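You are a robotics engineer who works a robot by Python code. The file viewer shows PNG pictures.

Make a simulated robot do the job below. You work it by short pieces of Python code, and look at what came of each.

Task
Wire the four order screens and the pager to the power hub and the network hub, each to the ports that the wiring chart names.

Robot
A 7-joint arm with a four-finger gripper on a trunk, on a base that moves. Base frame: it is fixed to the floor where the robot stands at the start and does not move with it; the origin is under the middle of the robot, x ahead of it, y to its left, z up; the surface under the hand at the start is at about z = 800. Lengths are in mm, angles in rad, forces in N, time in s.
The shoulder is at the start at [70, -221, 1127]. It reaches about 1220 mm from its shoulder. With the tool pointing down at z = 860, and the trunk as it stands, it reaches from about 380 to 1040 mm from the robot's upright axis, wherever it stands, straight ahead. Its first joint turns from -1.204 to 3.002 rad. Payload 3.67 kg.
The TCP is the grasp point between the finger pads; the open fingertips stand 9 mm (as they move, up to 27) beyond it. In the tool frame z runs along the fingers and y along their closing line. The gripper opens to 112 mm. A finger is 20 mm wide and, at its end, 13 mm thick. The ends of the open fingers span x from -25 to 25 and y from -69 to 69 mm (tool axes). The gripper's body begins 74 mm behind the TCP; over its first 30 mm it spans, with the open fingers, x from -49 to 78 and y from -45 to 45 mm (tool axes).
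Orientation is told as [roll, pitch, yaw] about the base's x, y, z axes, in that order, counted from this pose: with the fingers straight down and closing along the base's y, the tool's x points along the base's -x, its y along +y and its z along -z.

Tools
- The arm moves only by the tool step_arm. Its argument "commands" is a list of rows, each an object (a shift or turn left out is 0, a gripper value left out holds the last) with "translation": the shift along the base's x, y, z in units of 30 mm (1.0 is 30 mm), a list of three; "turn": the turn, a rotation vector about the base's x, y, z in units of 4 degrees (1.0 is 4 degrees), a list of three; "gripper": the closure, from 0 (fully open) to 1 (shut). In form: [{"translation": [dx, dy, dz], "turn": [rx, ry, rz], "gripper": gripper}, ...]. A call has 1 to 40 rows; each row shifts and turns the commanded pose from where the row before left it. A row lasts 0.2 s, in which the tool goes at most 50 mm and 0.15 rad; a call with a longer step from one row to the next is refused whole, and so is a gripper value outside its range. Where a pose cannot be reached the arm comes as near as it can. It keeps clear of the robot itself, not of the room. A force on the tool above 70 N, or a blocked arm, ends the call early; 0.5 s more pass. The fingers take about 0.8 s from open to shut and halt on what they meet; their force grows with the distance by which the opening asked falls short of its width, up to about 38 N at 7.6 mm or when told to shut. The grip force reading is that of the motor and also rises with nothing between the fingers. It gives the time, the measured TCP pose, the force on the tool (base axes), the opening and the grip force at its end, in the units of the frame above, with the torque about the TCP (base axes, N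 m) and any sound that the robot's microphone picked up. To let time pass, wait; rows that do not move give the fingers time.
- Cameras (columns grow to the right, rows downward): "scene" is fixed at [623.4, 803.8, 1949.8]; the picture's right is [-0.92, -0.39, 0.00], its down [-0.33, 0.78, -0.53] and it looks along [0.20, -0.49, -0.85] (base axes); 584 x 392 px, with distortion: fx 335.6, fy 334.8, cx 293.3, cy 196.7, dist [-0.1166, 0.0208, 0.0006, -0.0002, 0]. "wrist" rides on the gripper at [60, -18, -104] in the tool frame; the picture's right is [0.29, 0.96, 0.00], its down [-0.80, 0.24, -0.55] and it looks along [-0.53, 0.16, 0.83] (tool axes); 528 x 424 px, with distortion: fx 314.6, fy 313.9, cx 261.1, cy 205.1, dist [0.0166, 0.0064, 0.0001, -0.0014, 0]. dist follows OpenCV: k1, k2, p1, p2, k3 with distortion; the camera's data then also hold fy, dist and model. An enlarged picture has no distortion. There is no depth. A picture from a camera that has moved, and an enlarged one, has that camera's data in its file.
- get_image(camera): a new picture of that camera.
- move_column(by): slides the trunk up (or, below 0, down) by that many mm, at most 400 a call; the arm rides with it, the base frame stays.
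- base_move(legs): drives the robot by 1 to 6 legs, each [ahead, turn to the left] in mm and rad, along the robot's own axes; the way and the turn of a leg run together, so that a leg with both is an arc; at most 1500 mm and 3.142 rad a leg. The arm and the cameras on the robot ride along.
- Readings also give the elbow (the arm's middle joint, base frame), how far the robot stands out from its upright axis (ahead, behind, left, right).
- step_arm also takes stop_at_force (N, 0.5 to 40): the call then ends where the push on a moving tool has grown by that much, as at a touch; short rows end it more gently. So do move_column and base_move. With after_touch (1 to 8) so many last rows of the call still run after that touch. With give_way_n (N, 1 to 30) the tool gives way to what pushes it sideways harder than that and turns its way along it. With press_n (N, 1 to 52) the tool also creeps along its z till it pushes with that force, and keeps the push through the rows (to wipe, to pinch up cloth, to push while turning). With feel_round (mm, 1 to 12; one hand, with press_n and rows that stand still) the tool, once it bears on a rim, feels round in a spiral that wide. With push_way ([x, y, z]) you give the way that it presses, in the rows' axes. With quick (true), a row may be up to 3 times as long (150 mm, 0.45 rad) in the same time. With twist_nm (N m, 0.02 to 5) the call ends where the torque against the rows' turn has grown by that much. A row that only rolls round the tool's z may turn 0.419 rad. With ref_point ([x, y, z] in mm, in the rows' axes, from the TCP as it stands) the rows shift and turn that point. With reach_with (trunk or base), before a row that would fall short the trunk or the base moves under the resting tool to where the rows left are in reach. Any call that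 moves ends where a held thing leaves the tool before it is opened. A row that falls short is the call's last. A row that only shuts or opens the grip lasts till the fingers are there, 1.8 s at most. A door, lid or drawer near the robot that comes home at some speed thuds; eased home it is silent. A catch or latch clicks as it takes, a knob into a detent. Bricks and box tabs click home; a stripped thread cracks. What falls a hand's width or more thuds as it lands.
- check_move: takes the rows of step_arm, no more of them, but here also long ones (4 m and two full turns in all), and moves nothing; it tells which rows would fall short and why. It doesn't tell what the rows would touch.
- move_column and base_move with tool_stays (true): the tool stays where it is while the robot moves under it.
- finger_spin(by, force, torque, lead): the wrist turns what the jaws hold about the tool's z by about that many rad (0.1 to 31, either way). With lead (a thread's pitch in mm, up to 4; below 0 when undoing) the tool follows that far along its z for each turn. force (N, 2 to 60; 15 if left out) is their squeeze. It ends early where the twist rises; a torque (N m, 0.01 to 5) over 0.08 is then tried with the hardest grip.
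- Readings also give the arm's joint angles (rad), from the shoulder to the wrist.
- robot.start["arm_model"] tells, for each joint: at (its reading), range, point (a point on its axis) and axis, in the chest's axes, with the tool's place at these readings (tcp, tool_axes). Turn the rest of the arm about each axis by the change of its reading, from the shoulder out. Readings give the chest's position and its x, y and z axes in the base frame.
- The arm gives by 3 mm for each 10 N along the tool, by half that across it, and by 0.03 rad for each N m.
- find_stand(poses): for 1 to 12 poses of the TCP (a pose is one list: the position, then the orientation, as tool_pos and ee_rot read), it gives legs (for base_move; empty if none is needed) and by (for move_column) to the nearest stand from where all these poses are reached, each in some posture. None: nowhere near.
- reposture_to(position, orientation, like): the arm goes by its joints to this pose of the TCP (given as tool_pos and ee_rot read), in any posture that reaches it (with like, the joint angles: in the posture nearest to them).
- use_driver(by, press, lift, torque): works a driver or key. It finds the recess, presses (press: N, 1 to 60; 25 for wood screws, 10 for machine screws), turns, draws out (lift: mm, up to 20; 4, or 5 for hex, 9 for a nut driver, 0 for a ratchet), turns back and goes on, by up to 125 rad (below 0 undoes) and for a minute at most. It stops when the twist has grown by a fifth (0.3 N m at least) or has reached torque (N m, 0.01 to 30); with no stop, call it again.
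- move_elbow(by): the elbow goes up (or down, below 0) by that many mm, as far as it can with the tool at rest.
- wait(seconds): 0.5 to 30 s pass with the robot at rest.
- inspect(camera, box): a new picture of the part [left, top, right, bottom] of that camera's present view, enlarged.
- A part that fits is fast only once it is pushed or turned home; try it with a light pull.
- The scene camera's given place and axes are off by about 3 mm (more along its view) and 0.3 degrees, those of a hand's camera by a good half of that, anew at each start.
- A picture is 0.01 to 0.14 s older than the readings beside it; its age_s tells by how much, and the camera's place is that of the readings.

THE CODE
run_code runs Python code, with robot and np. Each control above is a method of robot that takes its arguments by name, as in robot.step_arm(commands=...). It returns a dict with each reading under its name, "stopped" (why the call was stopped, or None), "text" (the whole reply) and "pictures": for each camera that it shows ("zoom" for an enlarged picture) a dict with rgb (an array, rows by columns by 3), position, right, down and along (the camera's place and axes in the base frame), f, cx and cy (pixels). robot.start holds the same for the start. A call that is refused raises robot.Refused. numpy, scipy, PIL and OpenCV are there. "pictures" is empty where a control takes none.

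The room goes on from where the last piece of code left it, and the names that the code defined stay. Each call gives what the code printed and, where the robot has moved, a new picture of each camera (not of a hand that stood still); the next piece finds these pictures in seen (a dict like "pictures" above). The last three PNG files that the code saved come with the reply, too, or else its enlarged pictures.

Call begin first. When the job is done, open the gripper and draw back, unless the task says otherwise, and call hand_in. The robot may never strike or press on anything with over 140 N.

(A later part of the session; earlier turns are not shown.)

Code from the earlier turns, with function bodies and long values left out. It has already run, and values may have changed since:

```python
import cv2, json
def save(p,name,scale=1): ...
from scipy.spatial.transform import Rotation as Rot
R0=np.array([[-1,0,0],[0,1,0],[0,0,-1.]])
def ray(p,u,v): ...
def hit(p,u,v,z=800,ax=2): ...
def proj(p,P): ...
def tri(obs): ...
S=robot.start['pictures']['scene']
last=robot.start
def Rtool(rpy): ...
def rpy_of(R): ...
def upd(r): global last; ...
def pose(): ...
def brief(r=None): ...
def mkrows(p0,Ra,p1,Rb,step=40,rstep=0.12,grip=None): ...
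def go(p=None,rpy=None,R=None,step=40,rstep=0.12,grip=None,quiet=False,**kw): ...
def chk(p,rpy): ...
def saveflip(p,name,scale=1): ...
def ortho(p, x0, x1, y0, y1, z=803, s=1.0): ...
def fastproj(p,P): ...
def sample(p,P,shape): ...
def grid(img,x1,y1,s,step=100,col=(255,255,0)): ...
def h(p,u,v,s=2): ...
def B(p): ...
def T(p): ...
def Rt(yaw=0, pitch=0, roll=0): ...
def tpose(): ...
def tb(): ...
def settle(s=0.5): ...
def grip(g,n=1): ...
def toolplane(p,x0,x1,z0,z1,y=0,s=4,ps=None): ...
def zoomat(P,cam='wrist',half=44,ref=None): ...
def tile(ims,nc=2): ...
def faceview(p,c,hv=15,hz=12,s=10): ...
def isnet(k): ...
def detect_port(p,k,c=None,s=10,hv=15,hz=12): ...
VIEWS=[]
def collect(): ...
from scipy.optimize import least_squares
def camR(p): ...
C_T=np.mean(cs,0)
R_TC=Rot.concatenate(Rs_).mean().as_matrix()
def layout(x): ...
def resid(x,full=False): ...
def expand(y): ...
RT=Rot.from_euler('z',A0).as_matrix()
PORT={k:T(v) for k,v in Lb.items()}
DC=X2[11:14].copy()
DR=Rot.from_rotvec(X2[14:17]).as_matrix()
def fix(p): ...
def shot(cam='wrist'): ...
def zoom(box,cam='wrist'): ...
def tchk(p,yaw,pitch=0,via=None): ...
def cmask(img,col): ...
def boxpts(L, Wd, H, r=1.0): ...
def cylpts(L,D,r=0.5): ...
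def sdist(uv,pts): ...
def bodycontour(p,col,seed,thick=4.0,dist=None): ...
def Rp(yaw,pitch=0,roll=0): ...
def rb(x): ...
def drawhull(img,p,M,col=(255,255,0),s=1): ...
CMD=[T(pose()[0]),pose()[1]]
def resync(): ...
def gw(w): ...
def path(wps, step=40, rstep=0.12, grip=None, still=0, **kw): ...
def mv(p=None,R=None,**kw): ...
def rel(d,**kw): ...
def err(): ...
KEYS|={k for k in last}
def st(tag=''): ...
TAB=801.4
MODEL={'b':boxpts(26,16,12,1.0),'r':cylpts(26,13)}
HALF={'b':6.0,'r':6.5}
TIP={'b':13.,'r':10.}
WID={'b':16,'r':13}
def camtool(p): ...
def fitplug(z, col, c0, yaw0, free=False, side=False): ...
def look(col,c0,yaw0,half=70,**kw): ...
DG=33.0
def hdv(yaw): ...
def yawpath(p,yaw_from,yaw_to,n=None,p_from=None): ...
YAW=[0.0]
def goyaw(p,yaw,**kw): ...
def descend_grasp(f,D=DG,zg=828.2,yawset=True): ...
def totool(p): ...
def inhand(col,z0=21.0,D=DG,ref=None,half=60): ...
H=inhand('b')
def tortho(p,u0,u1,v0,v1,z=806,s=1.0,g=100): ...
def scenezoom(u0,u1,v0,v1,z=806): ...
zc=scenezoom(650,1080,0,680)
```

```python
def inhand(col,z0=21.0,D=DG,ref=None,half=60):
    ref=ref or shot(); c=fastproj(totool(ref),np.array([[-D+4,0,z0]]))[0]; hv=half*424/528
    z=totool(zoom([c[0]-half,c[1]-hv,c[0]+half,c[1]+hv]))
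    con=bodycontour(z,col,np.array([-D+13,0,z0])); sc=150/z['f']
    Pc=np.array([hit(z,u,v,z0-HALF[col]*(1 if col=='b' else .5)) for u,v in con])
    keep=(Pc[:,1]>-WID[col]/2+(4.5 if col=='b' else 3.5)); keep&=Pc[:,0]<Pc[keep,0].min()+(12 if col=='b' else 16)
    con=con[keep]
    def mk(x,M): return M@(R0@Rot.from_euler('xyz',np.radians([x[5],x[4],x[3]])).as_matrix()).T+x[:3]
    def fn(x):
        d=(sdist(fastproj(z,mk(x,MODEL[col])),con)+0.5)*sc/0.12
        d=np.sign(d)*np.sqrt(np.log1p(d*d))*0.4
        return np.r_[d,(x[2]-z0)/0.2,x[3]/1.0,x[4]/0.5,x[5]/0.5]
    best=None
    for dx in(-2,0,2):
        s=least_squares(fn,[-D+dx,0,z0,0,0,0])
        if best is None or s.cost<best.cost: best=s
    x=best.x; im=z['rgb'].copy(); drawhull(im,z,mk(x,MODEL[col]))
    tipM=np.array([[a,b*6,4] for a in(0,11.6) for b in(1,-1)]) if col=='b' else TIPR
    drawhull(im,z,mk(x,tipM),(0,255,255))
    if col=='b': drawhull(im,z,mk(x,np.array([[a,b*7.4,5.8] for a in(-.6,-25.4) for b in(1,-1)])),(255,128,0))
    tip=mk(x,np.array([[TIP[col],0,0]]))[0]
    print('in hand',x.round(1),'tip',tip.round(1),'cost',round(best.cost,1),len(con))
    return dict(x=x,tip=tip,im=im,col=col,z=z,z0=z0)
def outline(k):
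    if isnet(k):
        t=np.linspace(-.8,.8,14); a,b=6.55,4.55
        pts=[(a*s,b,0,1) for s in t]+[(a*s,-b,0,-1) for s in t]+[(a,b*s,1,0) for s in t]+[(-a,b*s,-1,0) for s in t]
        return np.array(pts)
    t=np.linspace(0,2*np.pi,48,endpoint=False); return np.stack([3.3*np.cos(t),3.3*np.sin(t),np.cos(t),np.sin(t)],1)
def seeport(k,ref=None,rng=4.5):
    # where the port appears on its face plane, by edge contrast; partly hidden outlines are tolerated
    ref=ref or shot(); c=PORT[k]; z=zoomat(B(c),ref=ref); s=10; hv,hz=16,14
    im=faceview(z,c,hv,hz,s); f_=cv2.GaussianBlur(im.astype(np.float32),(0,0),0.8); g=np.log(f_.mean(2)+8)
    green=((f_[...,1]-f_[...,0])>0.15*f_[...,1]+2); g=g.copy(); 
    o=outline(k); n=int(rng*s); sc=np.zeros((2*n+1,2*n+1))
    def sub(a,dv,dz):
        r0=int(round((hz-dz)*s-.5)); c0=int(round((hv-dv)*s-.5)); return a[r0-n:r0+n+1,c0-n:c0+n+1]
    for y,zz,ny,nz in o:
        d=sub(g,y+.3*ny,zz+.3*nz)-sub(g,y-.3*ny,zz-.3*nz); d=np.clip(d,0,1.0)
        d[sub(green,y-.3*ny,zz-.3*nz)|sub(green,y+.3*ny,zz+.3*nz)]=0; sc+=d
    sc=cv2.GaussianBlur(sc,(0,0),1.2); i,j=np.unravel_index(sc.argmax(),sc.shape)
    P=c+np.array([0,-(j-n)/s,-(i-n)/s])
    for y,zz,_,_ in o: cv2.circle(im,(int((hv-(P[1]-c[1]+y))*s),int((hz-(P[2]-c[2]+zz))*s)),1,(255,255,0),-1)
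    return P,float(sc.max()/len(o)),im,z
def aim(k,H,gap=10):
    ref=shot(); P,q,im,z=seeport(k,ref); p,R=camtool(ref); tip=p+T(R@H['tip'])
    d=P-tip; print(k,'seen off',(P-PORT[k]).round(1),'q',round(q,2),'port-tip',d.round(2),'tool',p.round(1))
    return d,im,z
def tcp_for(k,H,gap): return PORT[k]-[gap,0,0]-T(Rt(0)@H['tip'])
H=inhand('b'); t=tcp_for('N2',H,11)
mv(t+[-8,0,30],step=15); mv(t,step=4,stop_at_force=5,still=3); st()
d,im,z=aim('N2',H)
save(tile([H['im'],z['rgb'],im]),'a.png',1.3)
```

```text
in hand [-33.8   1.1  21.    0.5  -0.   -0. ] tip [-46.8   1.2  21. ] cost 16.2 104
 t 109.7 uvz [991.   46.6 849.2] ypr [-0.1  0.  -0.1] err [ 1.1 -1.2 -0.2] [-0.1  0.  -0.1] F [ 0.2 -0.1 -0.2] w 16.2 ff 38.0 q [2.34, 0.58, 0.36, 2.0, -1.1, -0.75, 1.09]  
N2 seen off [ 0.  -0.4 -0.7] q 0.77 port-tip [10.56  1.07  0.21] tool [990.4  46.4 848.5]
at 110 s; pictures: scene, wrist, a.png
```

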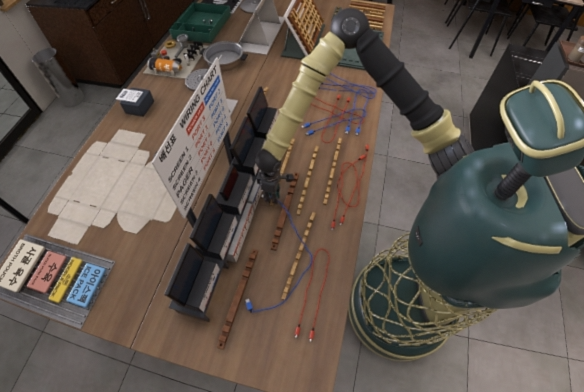

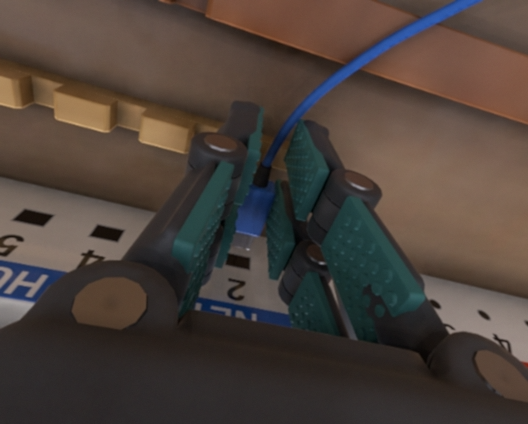

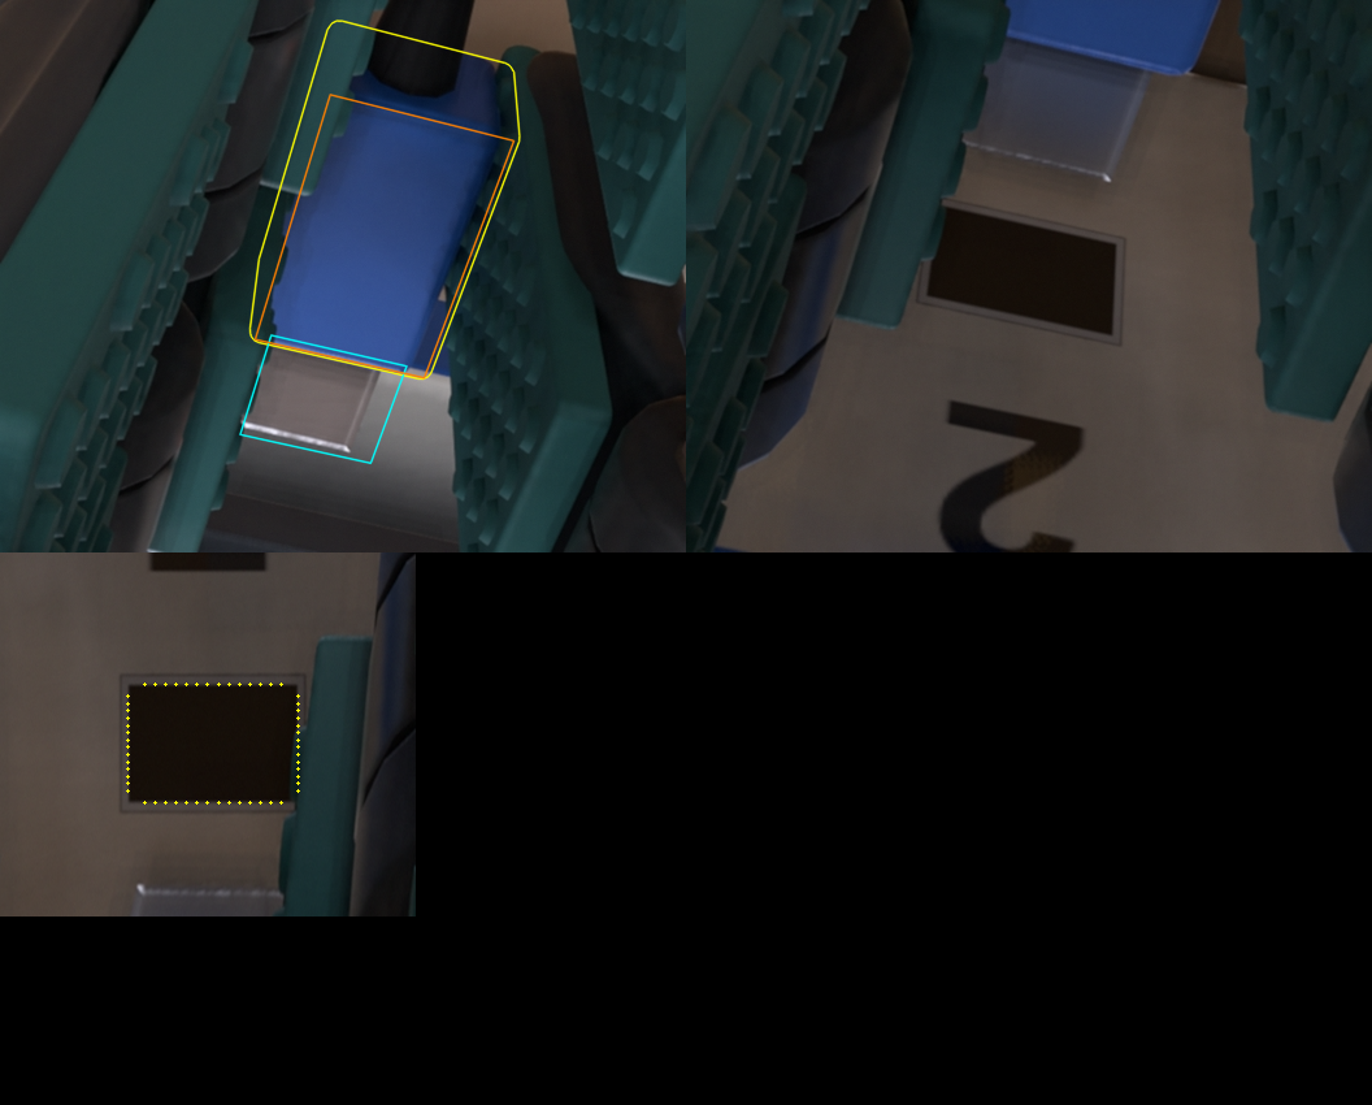

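```python
H=inhand('b'); d,im,z=aim('N2',H)
save(tile([H['im'],im]),'a.png',1.5)
```

```text
in hand [-34.1  -0.6  21.    0.    0.   -0.1] tip [-47.1  -0.6  21. ] cost 2.5 86
N2 seen off [ 0.  -0.4 -0.7] q 0.77 port-tip [10.26  2.89  0.22] tool [990.4  46.4 848.5]
at 110 s; pictures: a.png
```

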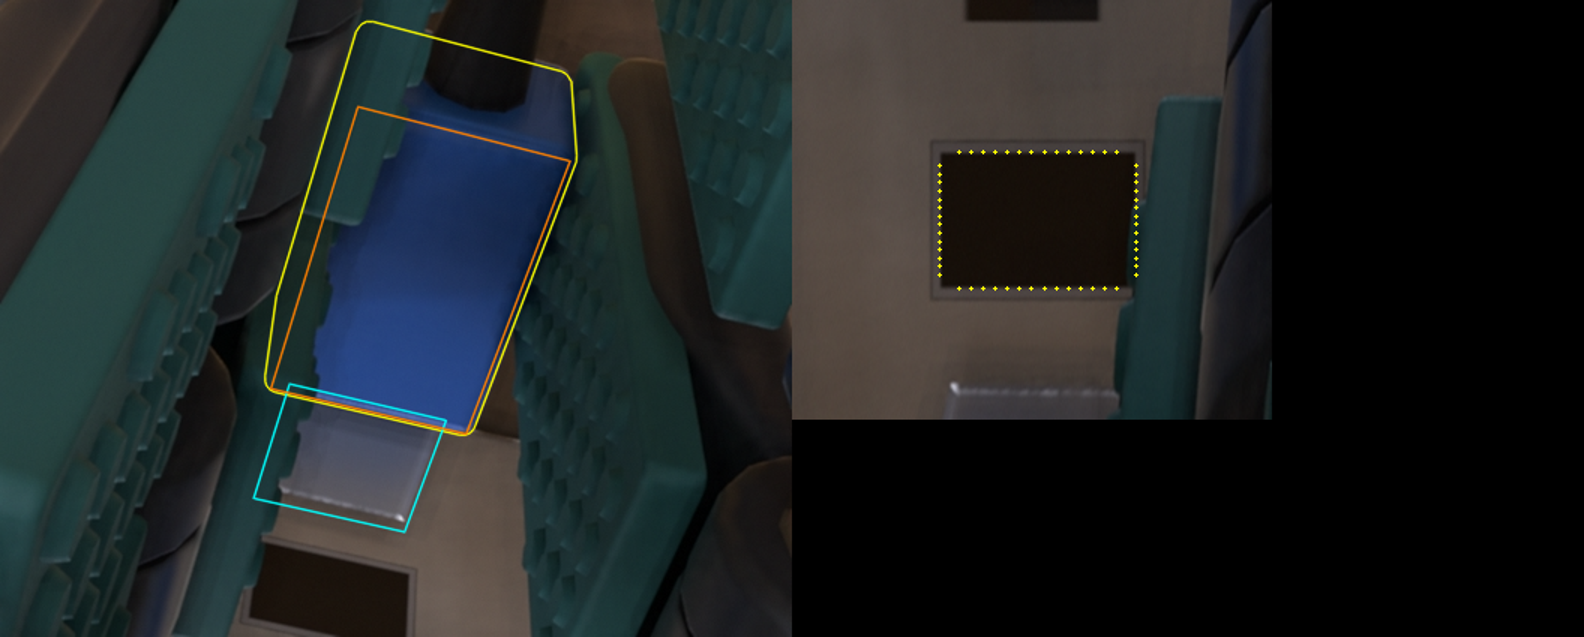

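```python
rel([d[0]-6,d[1],d[2]],step=3,still=3); d,im,z=aim('N2',H); ims=[im]
if max(abs(d[1]),abs(d[2]))>0.4:
    rel([0,d[1],d[2]],step=3,still=3); d,im,z=aim('N2',H); ims.append(im)
r=rel([d[0]+13+2,0,0],step=1.0,stop_at_force=8,still=2); st('push'); print(r['text'][-300:])
ref=shot(); p,R=camtool(ref); print('tip past face',(p+T(R@H['tip'])-PORT['N2']).round(1))
zz=zoomat(B(PORT['N2']-[6,0,0]),ref=ref,half=60); save(tile(ims+[zz['rgb']],3),'a.png')
```

```text
N2 seen off [ 0.  -1.3 -0.9] q 0.59 port-tip [ 6.68 -0.2  -0.86] tool [994.   48.7 849.4]
N2 seen off [ 0.  -1.4 -1. ] q 0.61 port-tip [ 6.42  0.02 -0.56] tool [994.2  48.3 849. ]
push t 114.4 uvz [1003.    49.5  849.3] ypr [-0.1 -0.1 -0.1] err [0. 0. 0.] [0. 0. 0.] F [-1.  -0.3  1.2] w 16.2 ff 38.2 q [2.33, 0.57, 0.37, 1.96, -1.09, -0.76, 1.07] STOP stopped in row 11: the force on the tool changed by as much as was asked; the commanded pose now lies on the row's line, as far along as the tool got 
280.0, 300.0, 586.0]
chest position: [250.2, 158.6, 1127.5]
chest axes: [[0.9105, 0.4136, -0.0001], [-0.4136, 0.9105, 0.0004], [0.0003, -0.0003, 1.0]]
stopped in row 11: the force on the tool changed by as much as was asked; the commanded pose now lies on the row's line, as far along as the tool got
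tip past face [ 1.3 -0.5 -0.9]
at 114 s; pictures: scene, wrist, a.png
```

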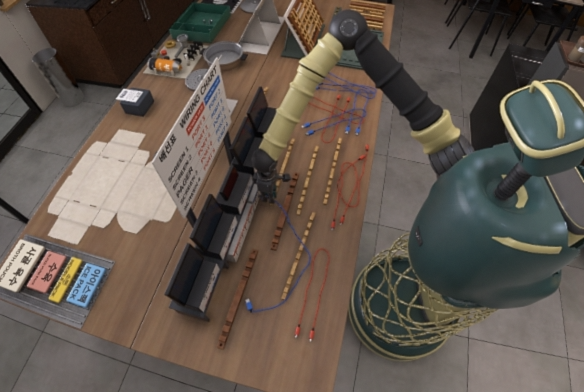

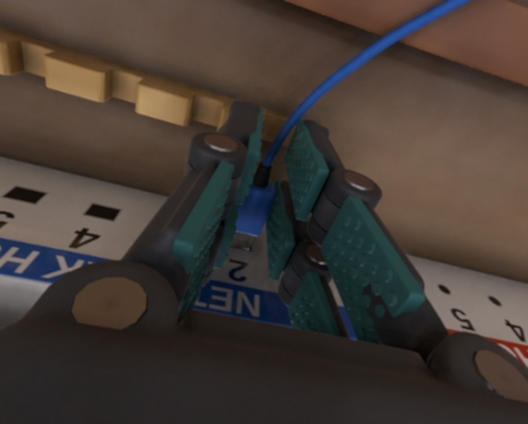

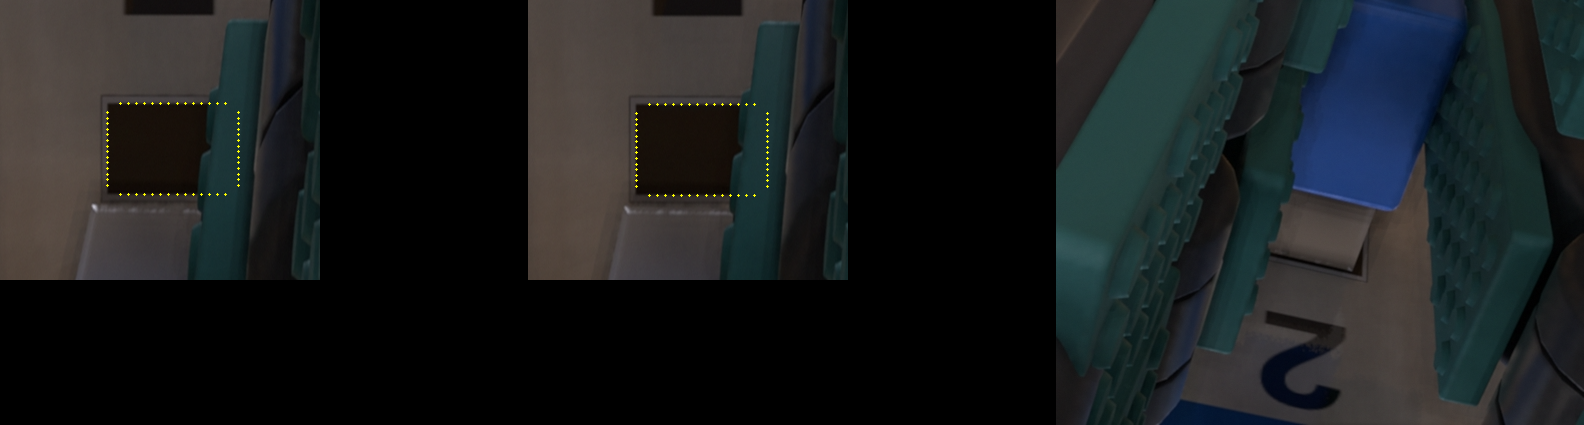

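```python
settle(1.0); st(); print(last['torque'])
H2=inhand('b')
ref=shot(); zz=zoomat(B(PORT['N2']),ref=ref,half=44); save(zz,'a.png',2); save(H2['im'],'b.png',1.5)
```

```text
t 115.4 uvz [1003.    49.4  849.3] ypr [-0.1 -0.1 -0.1] err [-0.  -0.1  0. ] [0. 0. 0.] F [-0.1  0.3  1.1] w 16.2 ff 37.8 q [2.33, 0.57, 0.37, 1.96, -1.09, -0.76, 1.07]  
[-0.02, -0.04, -0.03]
in hand [-33.9  -0.7  21.   -0.2   0.   -0.1] tip [-46.9  -0.7  21. ] cost 1.5 87
at 115 s; pictures: scene, wrist, a.png, b.png
```

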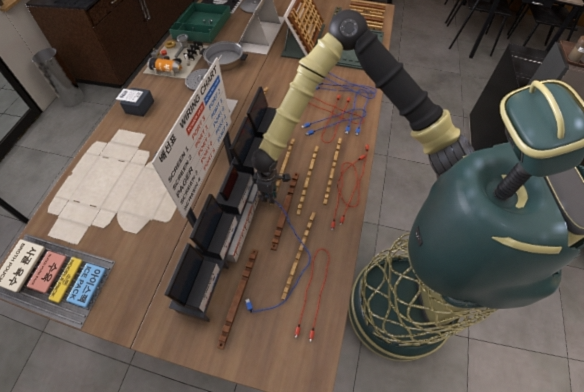

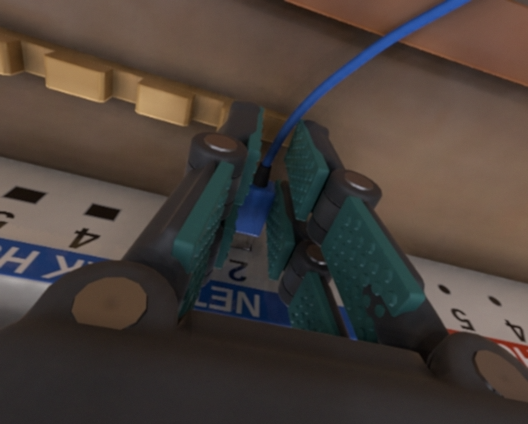

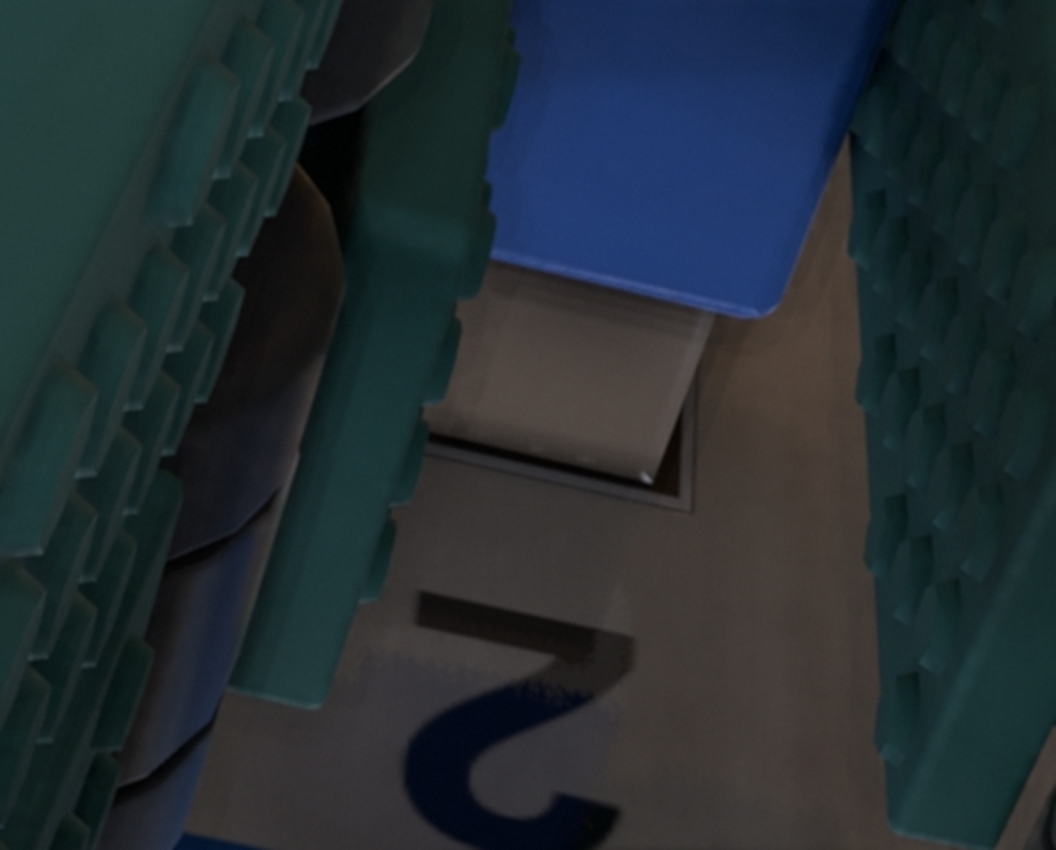

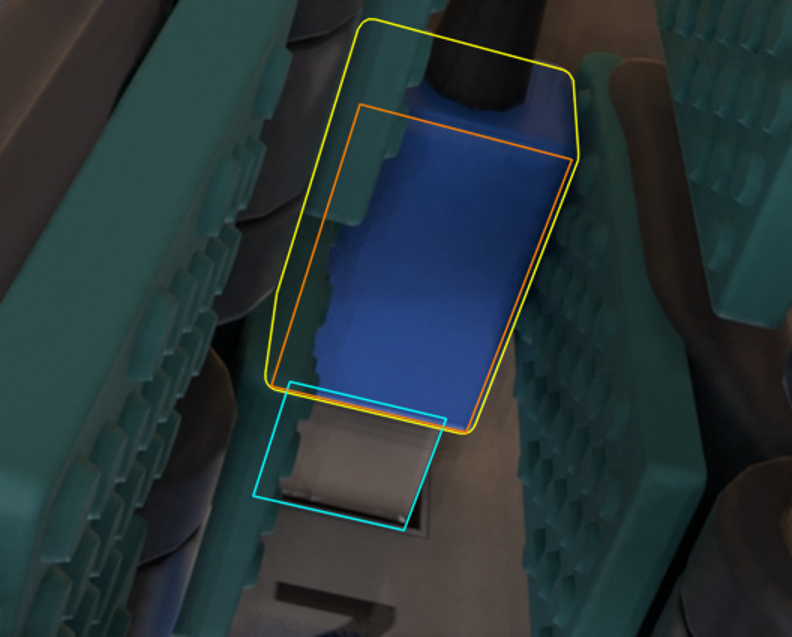

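```python
def force(): return T(last.get('mean force',last['wrist_force']))
def creep(maxd,fmax=12,stepu=1.0,log=True):
    u0=CMD[0][0]; out=[]
    while CMD[0][0]-u0<maxd:
        F=force(); lat=np.array([F[1]*0.12,F[2]*0.22]); lat[np.abs([F[1],F[2]])<0.7]=0; lat=np.clip(lat,-.5,.5)
        r=rel([stepu,lat[0],lat[1]],still=3); F=force()
        ex={k:r[k] for k in r if k not in KEYS}
        out.append((CMD[0][0]-u0,F))
        if log: print(round(CMD[0][0]-u0,1),F.round(1),tpose()[0].round(1),ex or '')
        if r['stopped'] or F[0]<-fmax: break
    return out
rel([0,0.5,0.6],still=3); print(force())
o=creep(14,fmax=12)
ref=shot(); p,R=camtool(ref); print('tip past face',(p+T(R@H['tip'])-PORT['N2']).round(1))
zz=zoomat(B(PORT['N2']),ref=ref,half=44); save(zz,'a.png',1.5)
```

```text
[-0.51 -0.38  1.  ]
1.0 [-0.9 -0.1 -1.3] [1003.4   49.7  849. ] 
2.0 [-2.6  0.5  0.4] [1004.4   49.   850.2] 
3.0 [-3.4 -0.1  0.7] [1004.9   49.   850.2] 
4.0 [-3.8  0.2  1.1] [1004.9   49.7  849.2] 
5.0 [-2.  -0.4  0.7] [1006.4   50.2  849.5] 
6.0 [-3.1 -0.3  0.9] [1006.8   50.1  849.6] 
7.0 [-5.7  0.8  1.2] [1009.6   48.9  850.1] 
8.0 [-5.3  0.4 -0.1] [1009.9   49.   850.3] 
9.0 [-8.   1.7 -0.8] [1009.2   49.7  849. ] 
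10.0 [-9.2  1.   1. ] [1009.5   49.6  848.9] 
11.0 [-9.7 -0.3  0.3] [1010.9   49.9  850.3] 
12.0 [-7.6 -0.9 -0.5] [1012.7   49.1  850.8] 
13.0 [-8.   1.  -0.8] [1013.1   49.5  849.8] {'heard': 'snap'}
14.0 [-7.6 -0.4  1. ] [1013.6   49.6  849.6] 
tip past face [14.5  0.6 -0.6]
at 129 s; pictures: scene, wrist, a.png
```

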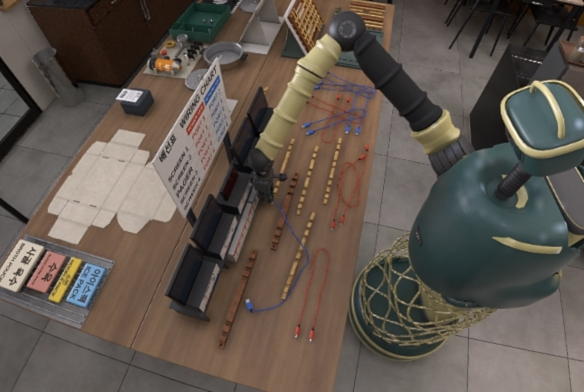

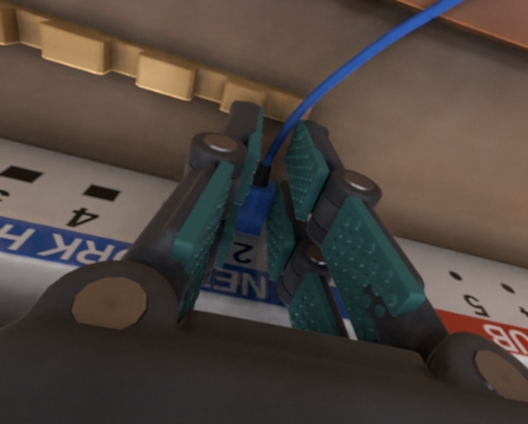

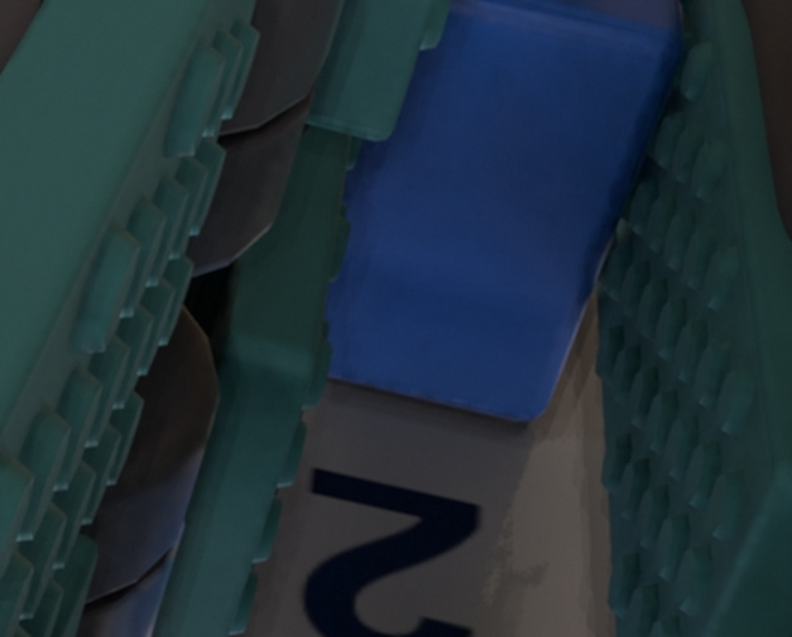

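```python
o=creep(3,fmax=14)
def relax(target=0.0,n=6):
    for i in range(n):
        F=force()
        if abs(F[0]-target)<1.0: break
        rel([np.clip((F[0]-target)*0.2,-2.5,2.5),np.clip(F[1]*.1,-.3,.3),np.clip(F[2]*.2,-.4,.4)],still=3)
    return force()
print('relaxed',relax(),CMD[0]); print('pull',relax(3.5),CMD[0],{k:last[k] for k in last if k not in KEYS})
ref=shot(); p,R=camtool(ref); print('tip past face',(p+T(R@H['tip'])-PORT['N2']).round(1)); z1=zoomat(B(PORT['N2']),ref=ref,half=44)
print('relaxed',relax(-1),CMD[0])
grip(gw(24)); st()
rel([-3,0,25],step=5); rel([-25,0,30],step=15,still=2); st()
ref=shot(); z2=zoomat(B(PORT['N2']-[12,0,0]),ref=ref,half=50)
z3=zoomat(B(PORT['N2']-[12,0,0]),'scene',half=48,ref=S)
save(tile([z1['rgb'],z2['rgb'],z3['rgb']],3),'a.png')
```

```text
1.0 [-12.4   0.5   1.7] [1014.2   50.2  849.7] 
2.0 [-13.1   1.4  -0.7] [1014.3   50.1  849.8] 
3.0 [-18.2   1.2  -0.3] [1014.4   50.1  850. ] 
relaxed [-0.19 -1.48  0.83] [1014.4    50.76  850.25]
pull [ 3.19 -1.08  0.59] [1012.48   50.66  849.92] {}
tip past face [13.1  0.4 -0.2]
relaxed [-0.51  0.37  0.77] [1014.12   50.46  850.06]
 t 141.1 uvz [1015.7   49.5  848.9] ypr [-0.1 -0.1  0. ] err [ 1.5 -0.9 -1.2] [0.1 0.1 0. ] F [-0.5  0.4  0.6] w 24.4 ff 0.0 q [2.31, 0.57, 0.38, 1.93, -1.06, -0.77, 1.04]  
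 t 144.3 uvz [985.9  49.2 905.7] ypr [-0.1 -0.1  0. ] err [-0.2 -1.3  0.6] [0.1 0.1 0. ] F [-0.3 -0.4  0. ] w 24.4 ff 0.0 q [2.43, 0.59, 0.38, 2.01, -1.04, -0.83, 1.06]
at 144 s; pictures: scene, wrist, a.png
```

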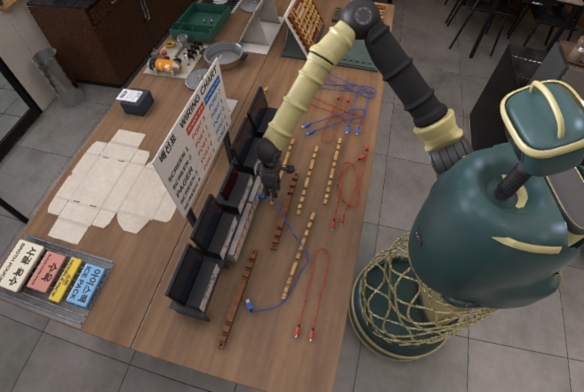

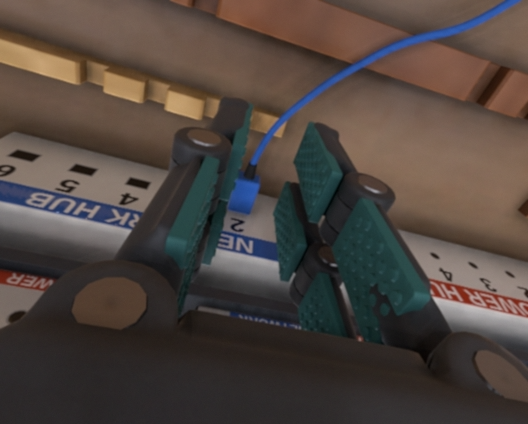

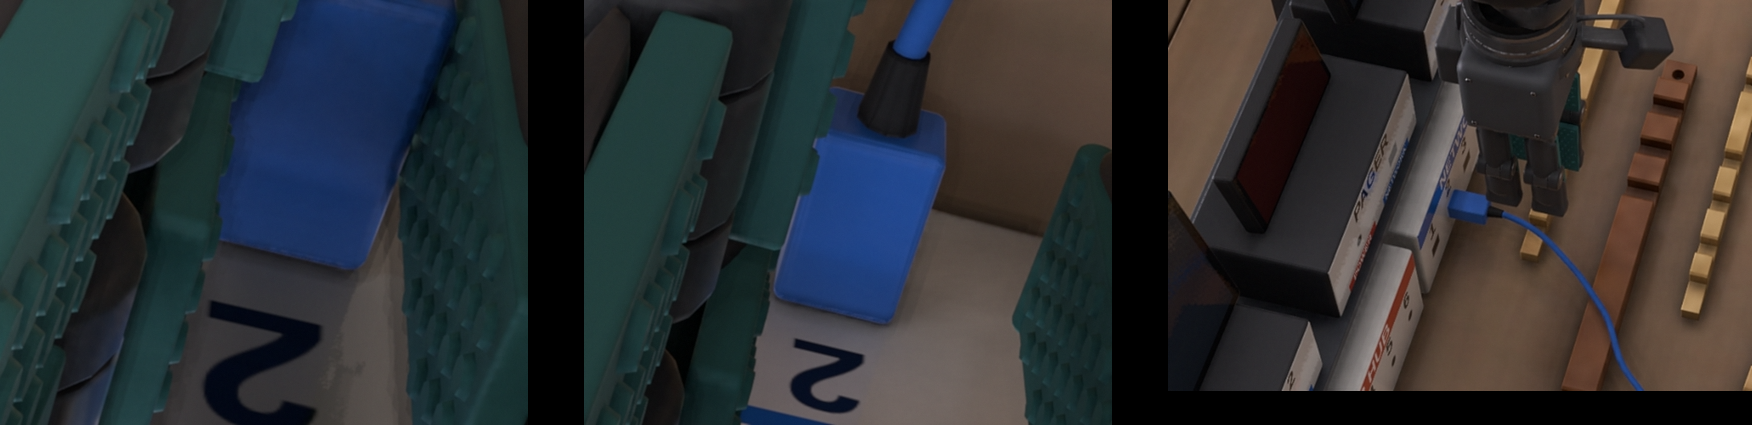

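```python
def hover(col,c0,yaw0,w=32,zh=875,zt=None,**kw):
    t=np.array([c0[0],c0[1],zh])-(DG-13)*hdv(yaw0)
    zt=zt or max(CMD[0][2],930)
    if np.linalg.norm((t-CMD[0])[:2])>30 or abs(yaw0-YAW[0])>20:
        if CMD[0][2]<zt-1: mv([CMD[0][0],CMD[0][1],zt])
        r=goyaw([t[0],t[1],zt],yaw0,grip=gw(w))
        if r['stopped']: st('hover'); return None
    goyaw(t,yaw0,grip=gw(w),step=20,still=3); st('hover')
    f=look(col,c0,yaw0,**kw); return f
rel([-40,0,100])
f=hover('b',[949,468],-58,w=28,zt=1000); save(f['im'],'a.png')
```

```text
hover t 150.0 uvz [938.3 484.  872.7] ypr [-58.2   0.3   0. ] err [-0.1 -0.9 -2.3] [ 0.2  0.2 -0.2] F [-0.   0.2 -0.2] w 27.9 ff 0.1 q [2.23, -0.21, 0.56, 1.52, -0.45, -0.78, 2.13]  
plug b front [957.4 458.9 807.4] yaw -53.8 misfit 0.27
at 150 s; pictures: scene, wrist, a.png
```

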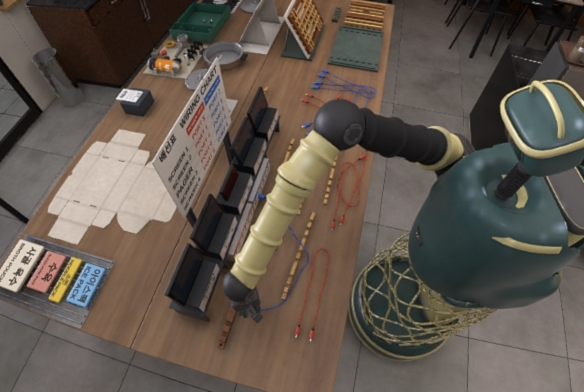

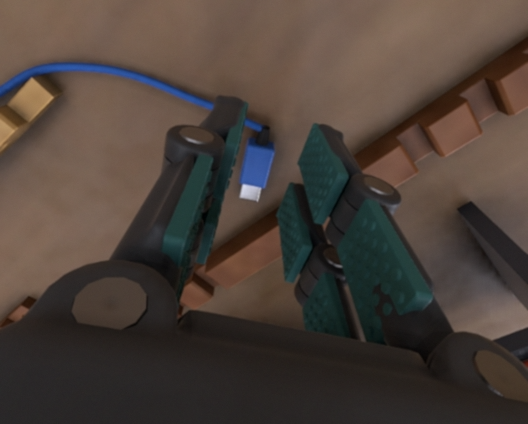

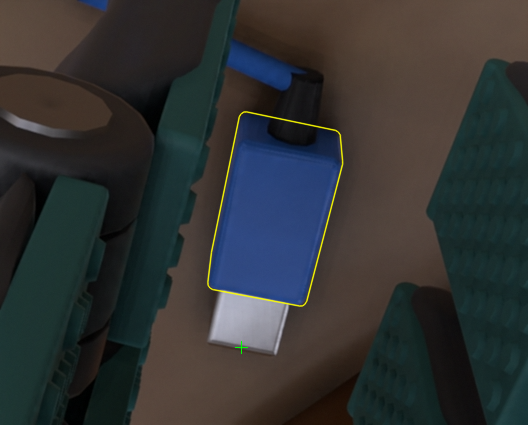

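```python
def footview(f,ref=None,w=28,D=DG,s=4):
    ref=ref or shot(); hd=f['hd']; lf=np.array([-hd[1],hd[0],0]); c=f['front']-D*hd
    a=70-(np.arange(150*s)+.5)/s; b=60-(np.arange(120*s)+.5)/s
    A_,B_=np.meshgrid(a,b,indexing='ij'); P=c+A_.reshape(-1,1)*hd+B_.reshape(-1,1)*lf; P[:,2]=TAB+3
    im=sample(ref,P@RT.T,A_.shape)
    for sx in(1,-1):
        for sy in(1,-1):
            cv2.rectangle(im,(int((60-sy*w/2)*s),int((70-sx*5)*s)),(int((60-sy*(w/2+13))*s),int((70-sx*25)*s)),(255,255,0),1)
    return im
grip(gw(70)); ref=shot()
save(tile([footview(f,ref),footview(f,ref,D=37)]),'a.png')
```

```text
at 151 s; pictures: scene, wrist, a.png
```

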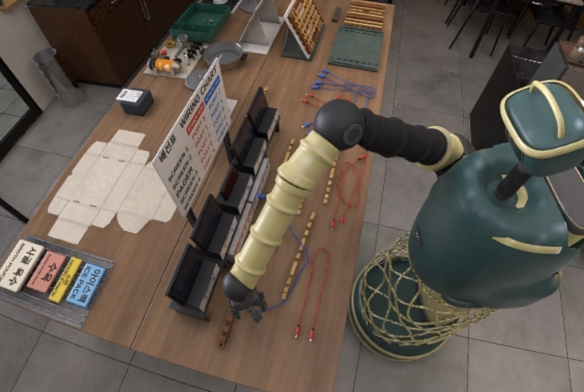

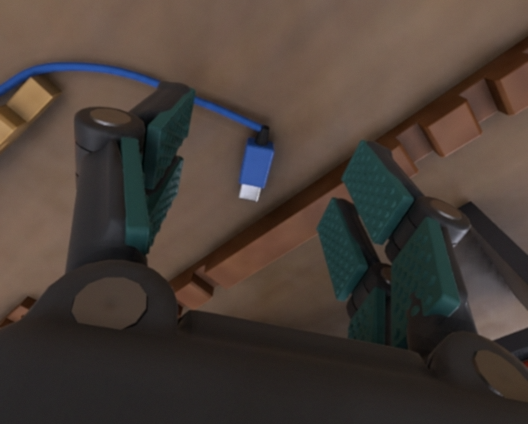

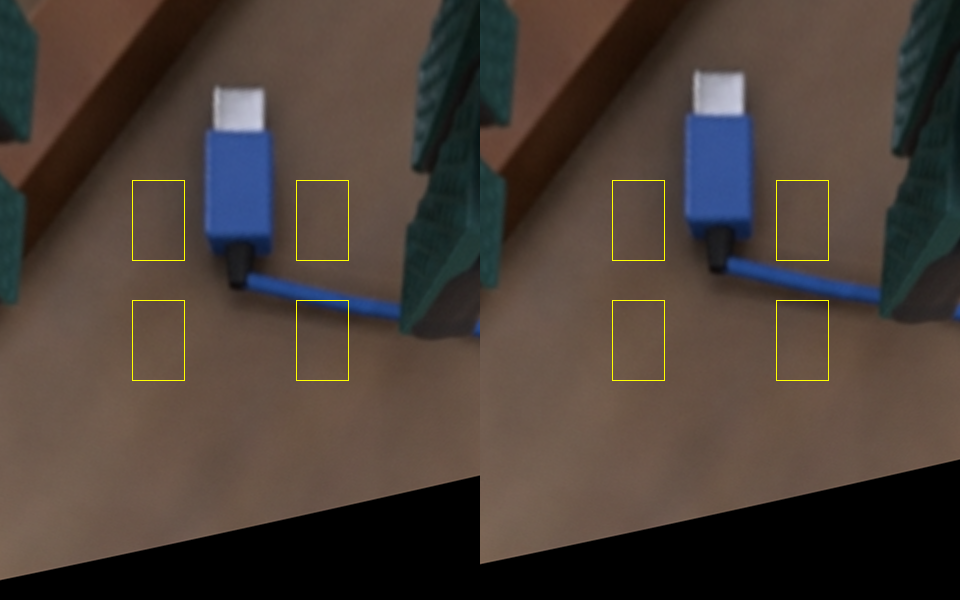

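```python
def pick(f,D=DG,w=28,lift=30):
    col=f['col']; cur,Rc=camtool(f['z']); tgt=f['front']-D*f['hd']
    d=tgt-cur; d[2]=0; base=CMD[0]+d; dz=cur[2]-CMD[0][2]
    dR=Rt(f['yaw'])@Rc.T; Rn=dR@CMD[1]; YAW[0]=f['yaw']
    if np.linalg.norm(Rot.from_matrix(dR).as_rotvec()[:2])<0.006: Rn=Rot.from_rotvec([0,0,Rot.from_matrix(dR).as_rotvec()[2]]).as_matrix()@CMD[1]
    grip(gw(w))
    r=path([(base,Rn)],step=20,still=1); r=mv([base[0],base[1],850-dz],step=15,still=2)
    # second look, near
    f2=look(col,(f['front']-13*f['hd'])[:2],f['yaw'],half=60); cur,Rc=camtool(f2['z'])
    if f2['mis']<0.7 and np.linalg.norm(f2['front']-f['front'])<4: tgt=f2['front']-D*f['hd']
    d=tgt-cur; d[2]=0; print('fine',d.round(1))
    base=CMD[0]+d; dz=cur[2]-CMD[0][2]
    r=path([([base[0],base[1],845-dz],None),([base[0],base[1],833-dz],None)],step=4,stop_at_force=3)
    if not r['stopped']: r=mv([base[0],base[1],823-dz],step=1.5,stop_at_force=3)
    zc=camtool(shot())[0][2]; zt=tpose()[0][2]; print('touch at',round(zc,1),round(zt,1),bool(r['stopped']),'F',force().round(1))
    if (zc+zt)/2>829.6 or not r['stopped']:
        print('NOT on the table'); return None
    rel([0,0,1.2],still=1); grip(1.0); st('shut')
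    rel([0,0,lift],step=8,still=2)
    H=inhand(col,z0=828.4-TAB-HALF[col],D=D); H['D']=D
    return H
H=pick(f,D=36)
if H:
    mv([925,470,1000],step=15); goyaw([910,420,1180],0,step=15,rstep=.06,still=2); st()
    zc=scenezoom(650,1080,0,680); save(tile([H['im'],zc['rgb']]),'a.png',1.3)
```

```text
plug b front [958.1 457.3 807.4] yaw -53.9 misfit 0.17 
fine [ 0.3 -1.4  0. ]
touch at 828.6 828.6 True F [-0.7 -0.4  0.3]
shut t 157.3 uvz [936.3 487.1 829.5] ypr [-53.7   0.4  -0.1] err [ 1.8  1.  -0.3] [ 0.1 -0.1 -0. ] F [-0.1 -0.1 -0.1] w 16.3 ff 37.5 q [2.17, -0.22, 0.54, 1.51, -0.48, -0.74, 2.08]  
in hand [-34.7  -1.   21.   -0.4   0.    0. ] tip [-47.7  -1.   21. ] cost 1.2 84
 t 165.0 uvz [ 911.6  421.1 1179.1] ypr [ 0.3 -0.3  0.3] err [ 1.6  1.1 -0.9] [ 0.3 -0.3  0.3] F [ 0.  -0.5 -0. ] w 16.3 ff 37.4 q [2.48, 0.12, 0.89, 1.57, -0.61, -1.24, 1.23]
at 165 s; pictures: scene, wrist, a.png
```

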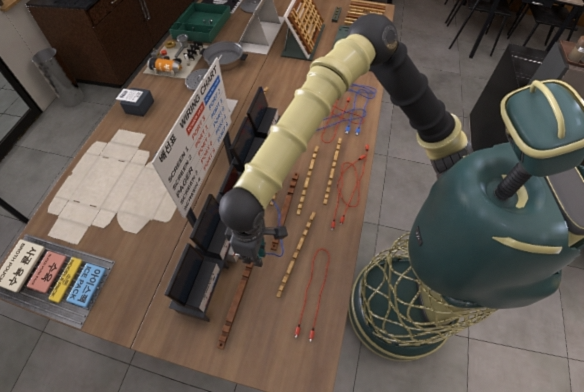

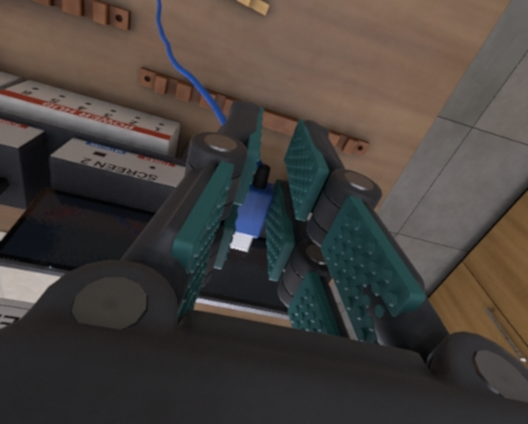

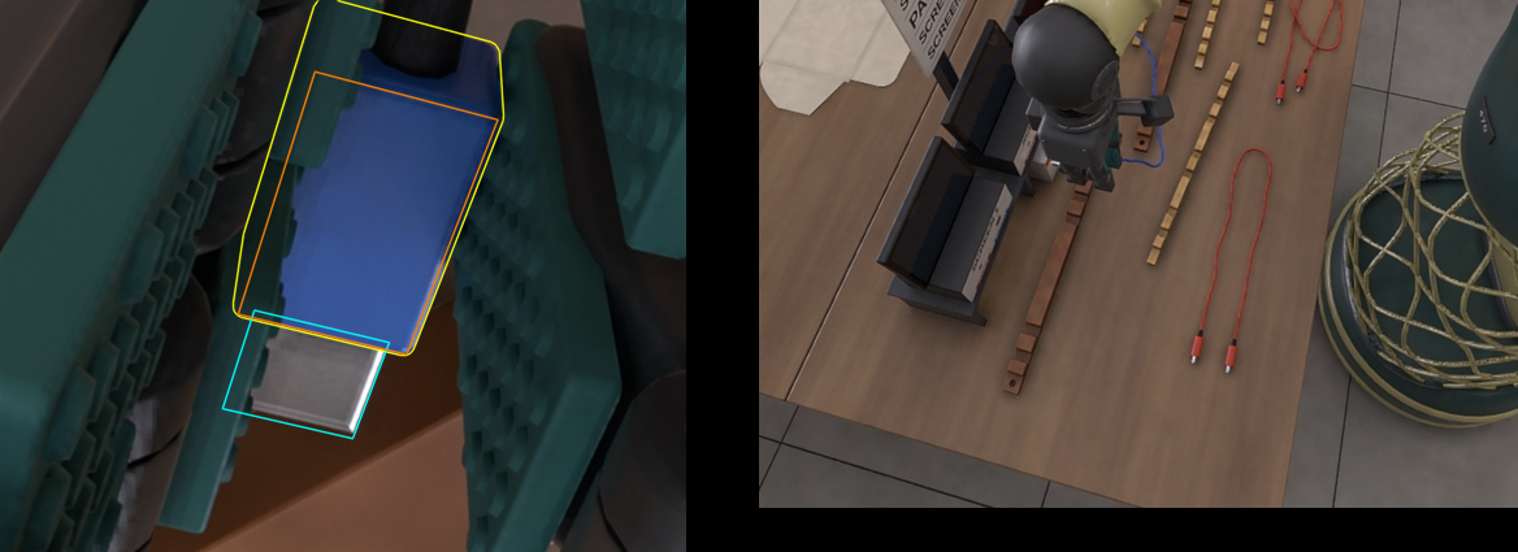

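```python
def approach(k,H,gap=11,frm=(-10,0,25)):
    t=tcp_for(k,H,gap); e=err()[0]*0.5
    r=mv(t+np.array(frm)-e,Rt(0),step=15); YAW[0]=0
    r=mv(t-e,step=5,stop_at_force=5,still=3); st('before '+k)
    return not r['stopped']
def lineup(k,H,bias=(0.2,0.3)):
    ims=[]
    H2=inhand(H['col'],H['z0'],H['D']); H2['D']=H['D']
    if np.linalg.norm(H2['tip']-H['tip'])<0.8: H=H2
    else: print('in-hand fits differ',H2['tip']-H['tip'])
    ims.append(H2['im']); us=[]
    # level the tool
    p,R=camtool(shot()); rv=Rot.from_matrix(Rt(0)@R.T).as_rotvec()
    if np.linalg.norm(rv)>0.009: mv(None,Rot.from_rotvec(rv).as_matrix()@CMD[1],still=3)
    for it in range(4):
        ref=shot(); P,q,im,z=seeport(k,ref); p,R=camtool(ref); tip=p+T(R@H['tip']); so=P-PORT[k]
        if q<0.25 or np.abs(so).max()>3.5: print('port not seen well',q,so); ims+=[im,z['rgb']]; return None,H,ims
        du=(tpose()[0][0]-p[0])*0.3     # second opinion on the depth
        d=P-tip+[-du,bias[0],bias[1]-0.4*so[2]*0-1.05*du*0]; d[2]-=0.5*so[2]
        print(k,'seen off',so.round(1),'q',round(q,2),'port-tip',d.round(2),'tool',p.round(1),tpose()[0].round(1))
        if it>0 and max(abs(d[1]),abs(d[2]))<0.55: break
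        rel([d[0]-8 if it==0 else 0,d[1],d[2]],step=3,still=3)
    ims.append(im); return d,H,ims
H=inhand('b',z0=22.2,D=36); H['D']=36
mv([975,430,1030],step=15)
if approach('S1n',H):
    d,H,ims=lineup('S1n',H); save(tile(ims),'a.png',1.3)
```

```text
in hand [-35.2  -0.5  22.2  -0.1  -0.    0.1] tip [-48.2  -0.6  22.2] cost 4.2 89
before S1n t 171.2 uvz [1009.6  437.5  945.1] ypr [ 0.2 -0.3  0.3] err [ 1.8 -0.5  0.8] [ 0.3 -0.3  0.2] F [ 0.3  0.3 -0.1] w 16.3 ff 37.8 q [2.17, 0.04, 0.75, 1.46, -0.75, -1.01, 1.19]  
in hand [-35.6  -0.5  22.2   0.3  -0.    0.1] tip [-48.6  -0.4  22.2] cost 10.4 105
S1n seen off [ 0.  -0.5 -0.2] q 0.62 port-tip [ 9.38  0.83 -0.96] tool [1009.6  437.1  944.4] [1009.6  437.5  945.1]
S1n seen off [ 0.  -1.6 -1.6] q 0.61 port-tip [ 9.29 -0.08 -0.4 ] tool [1009.4  436.9  943.2] [1010.6  438.   943.4]
at 172 s; pictures: scene, wrist, a.png
```

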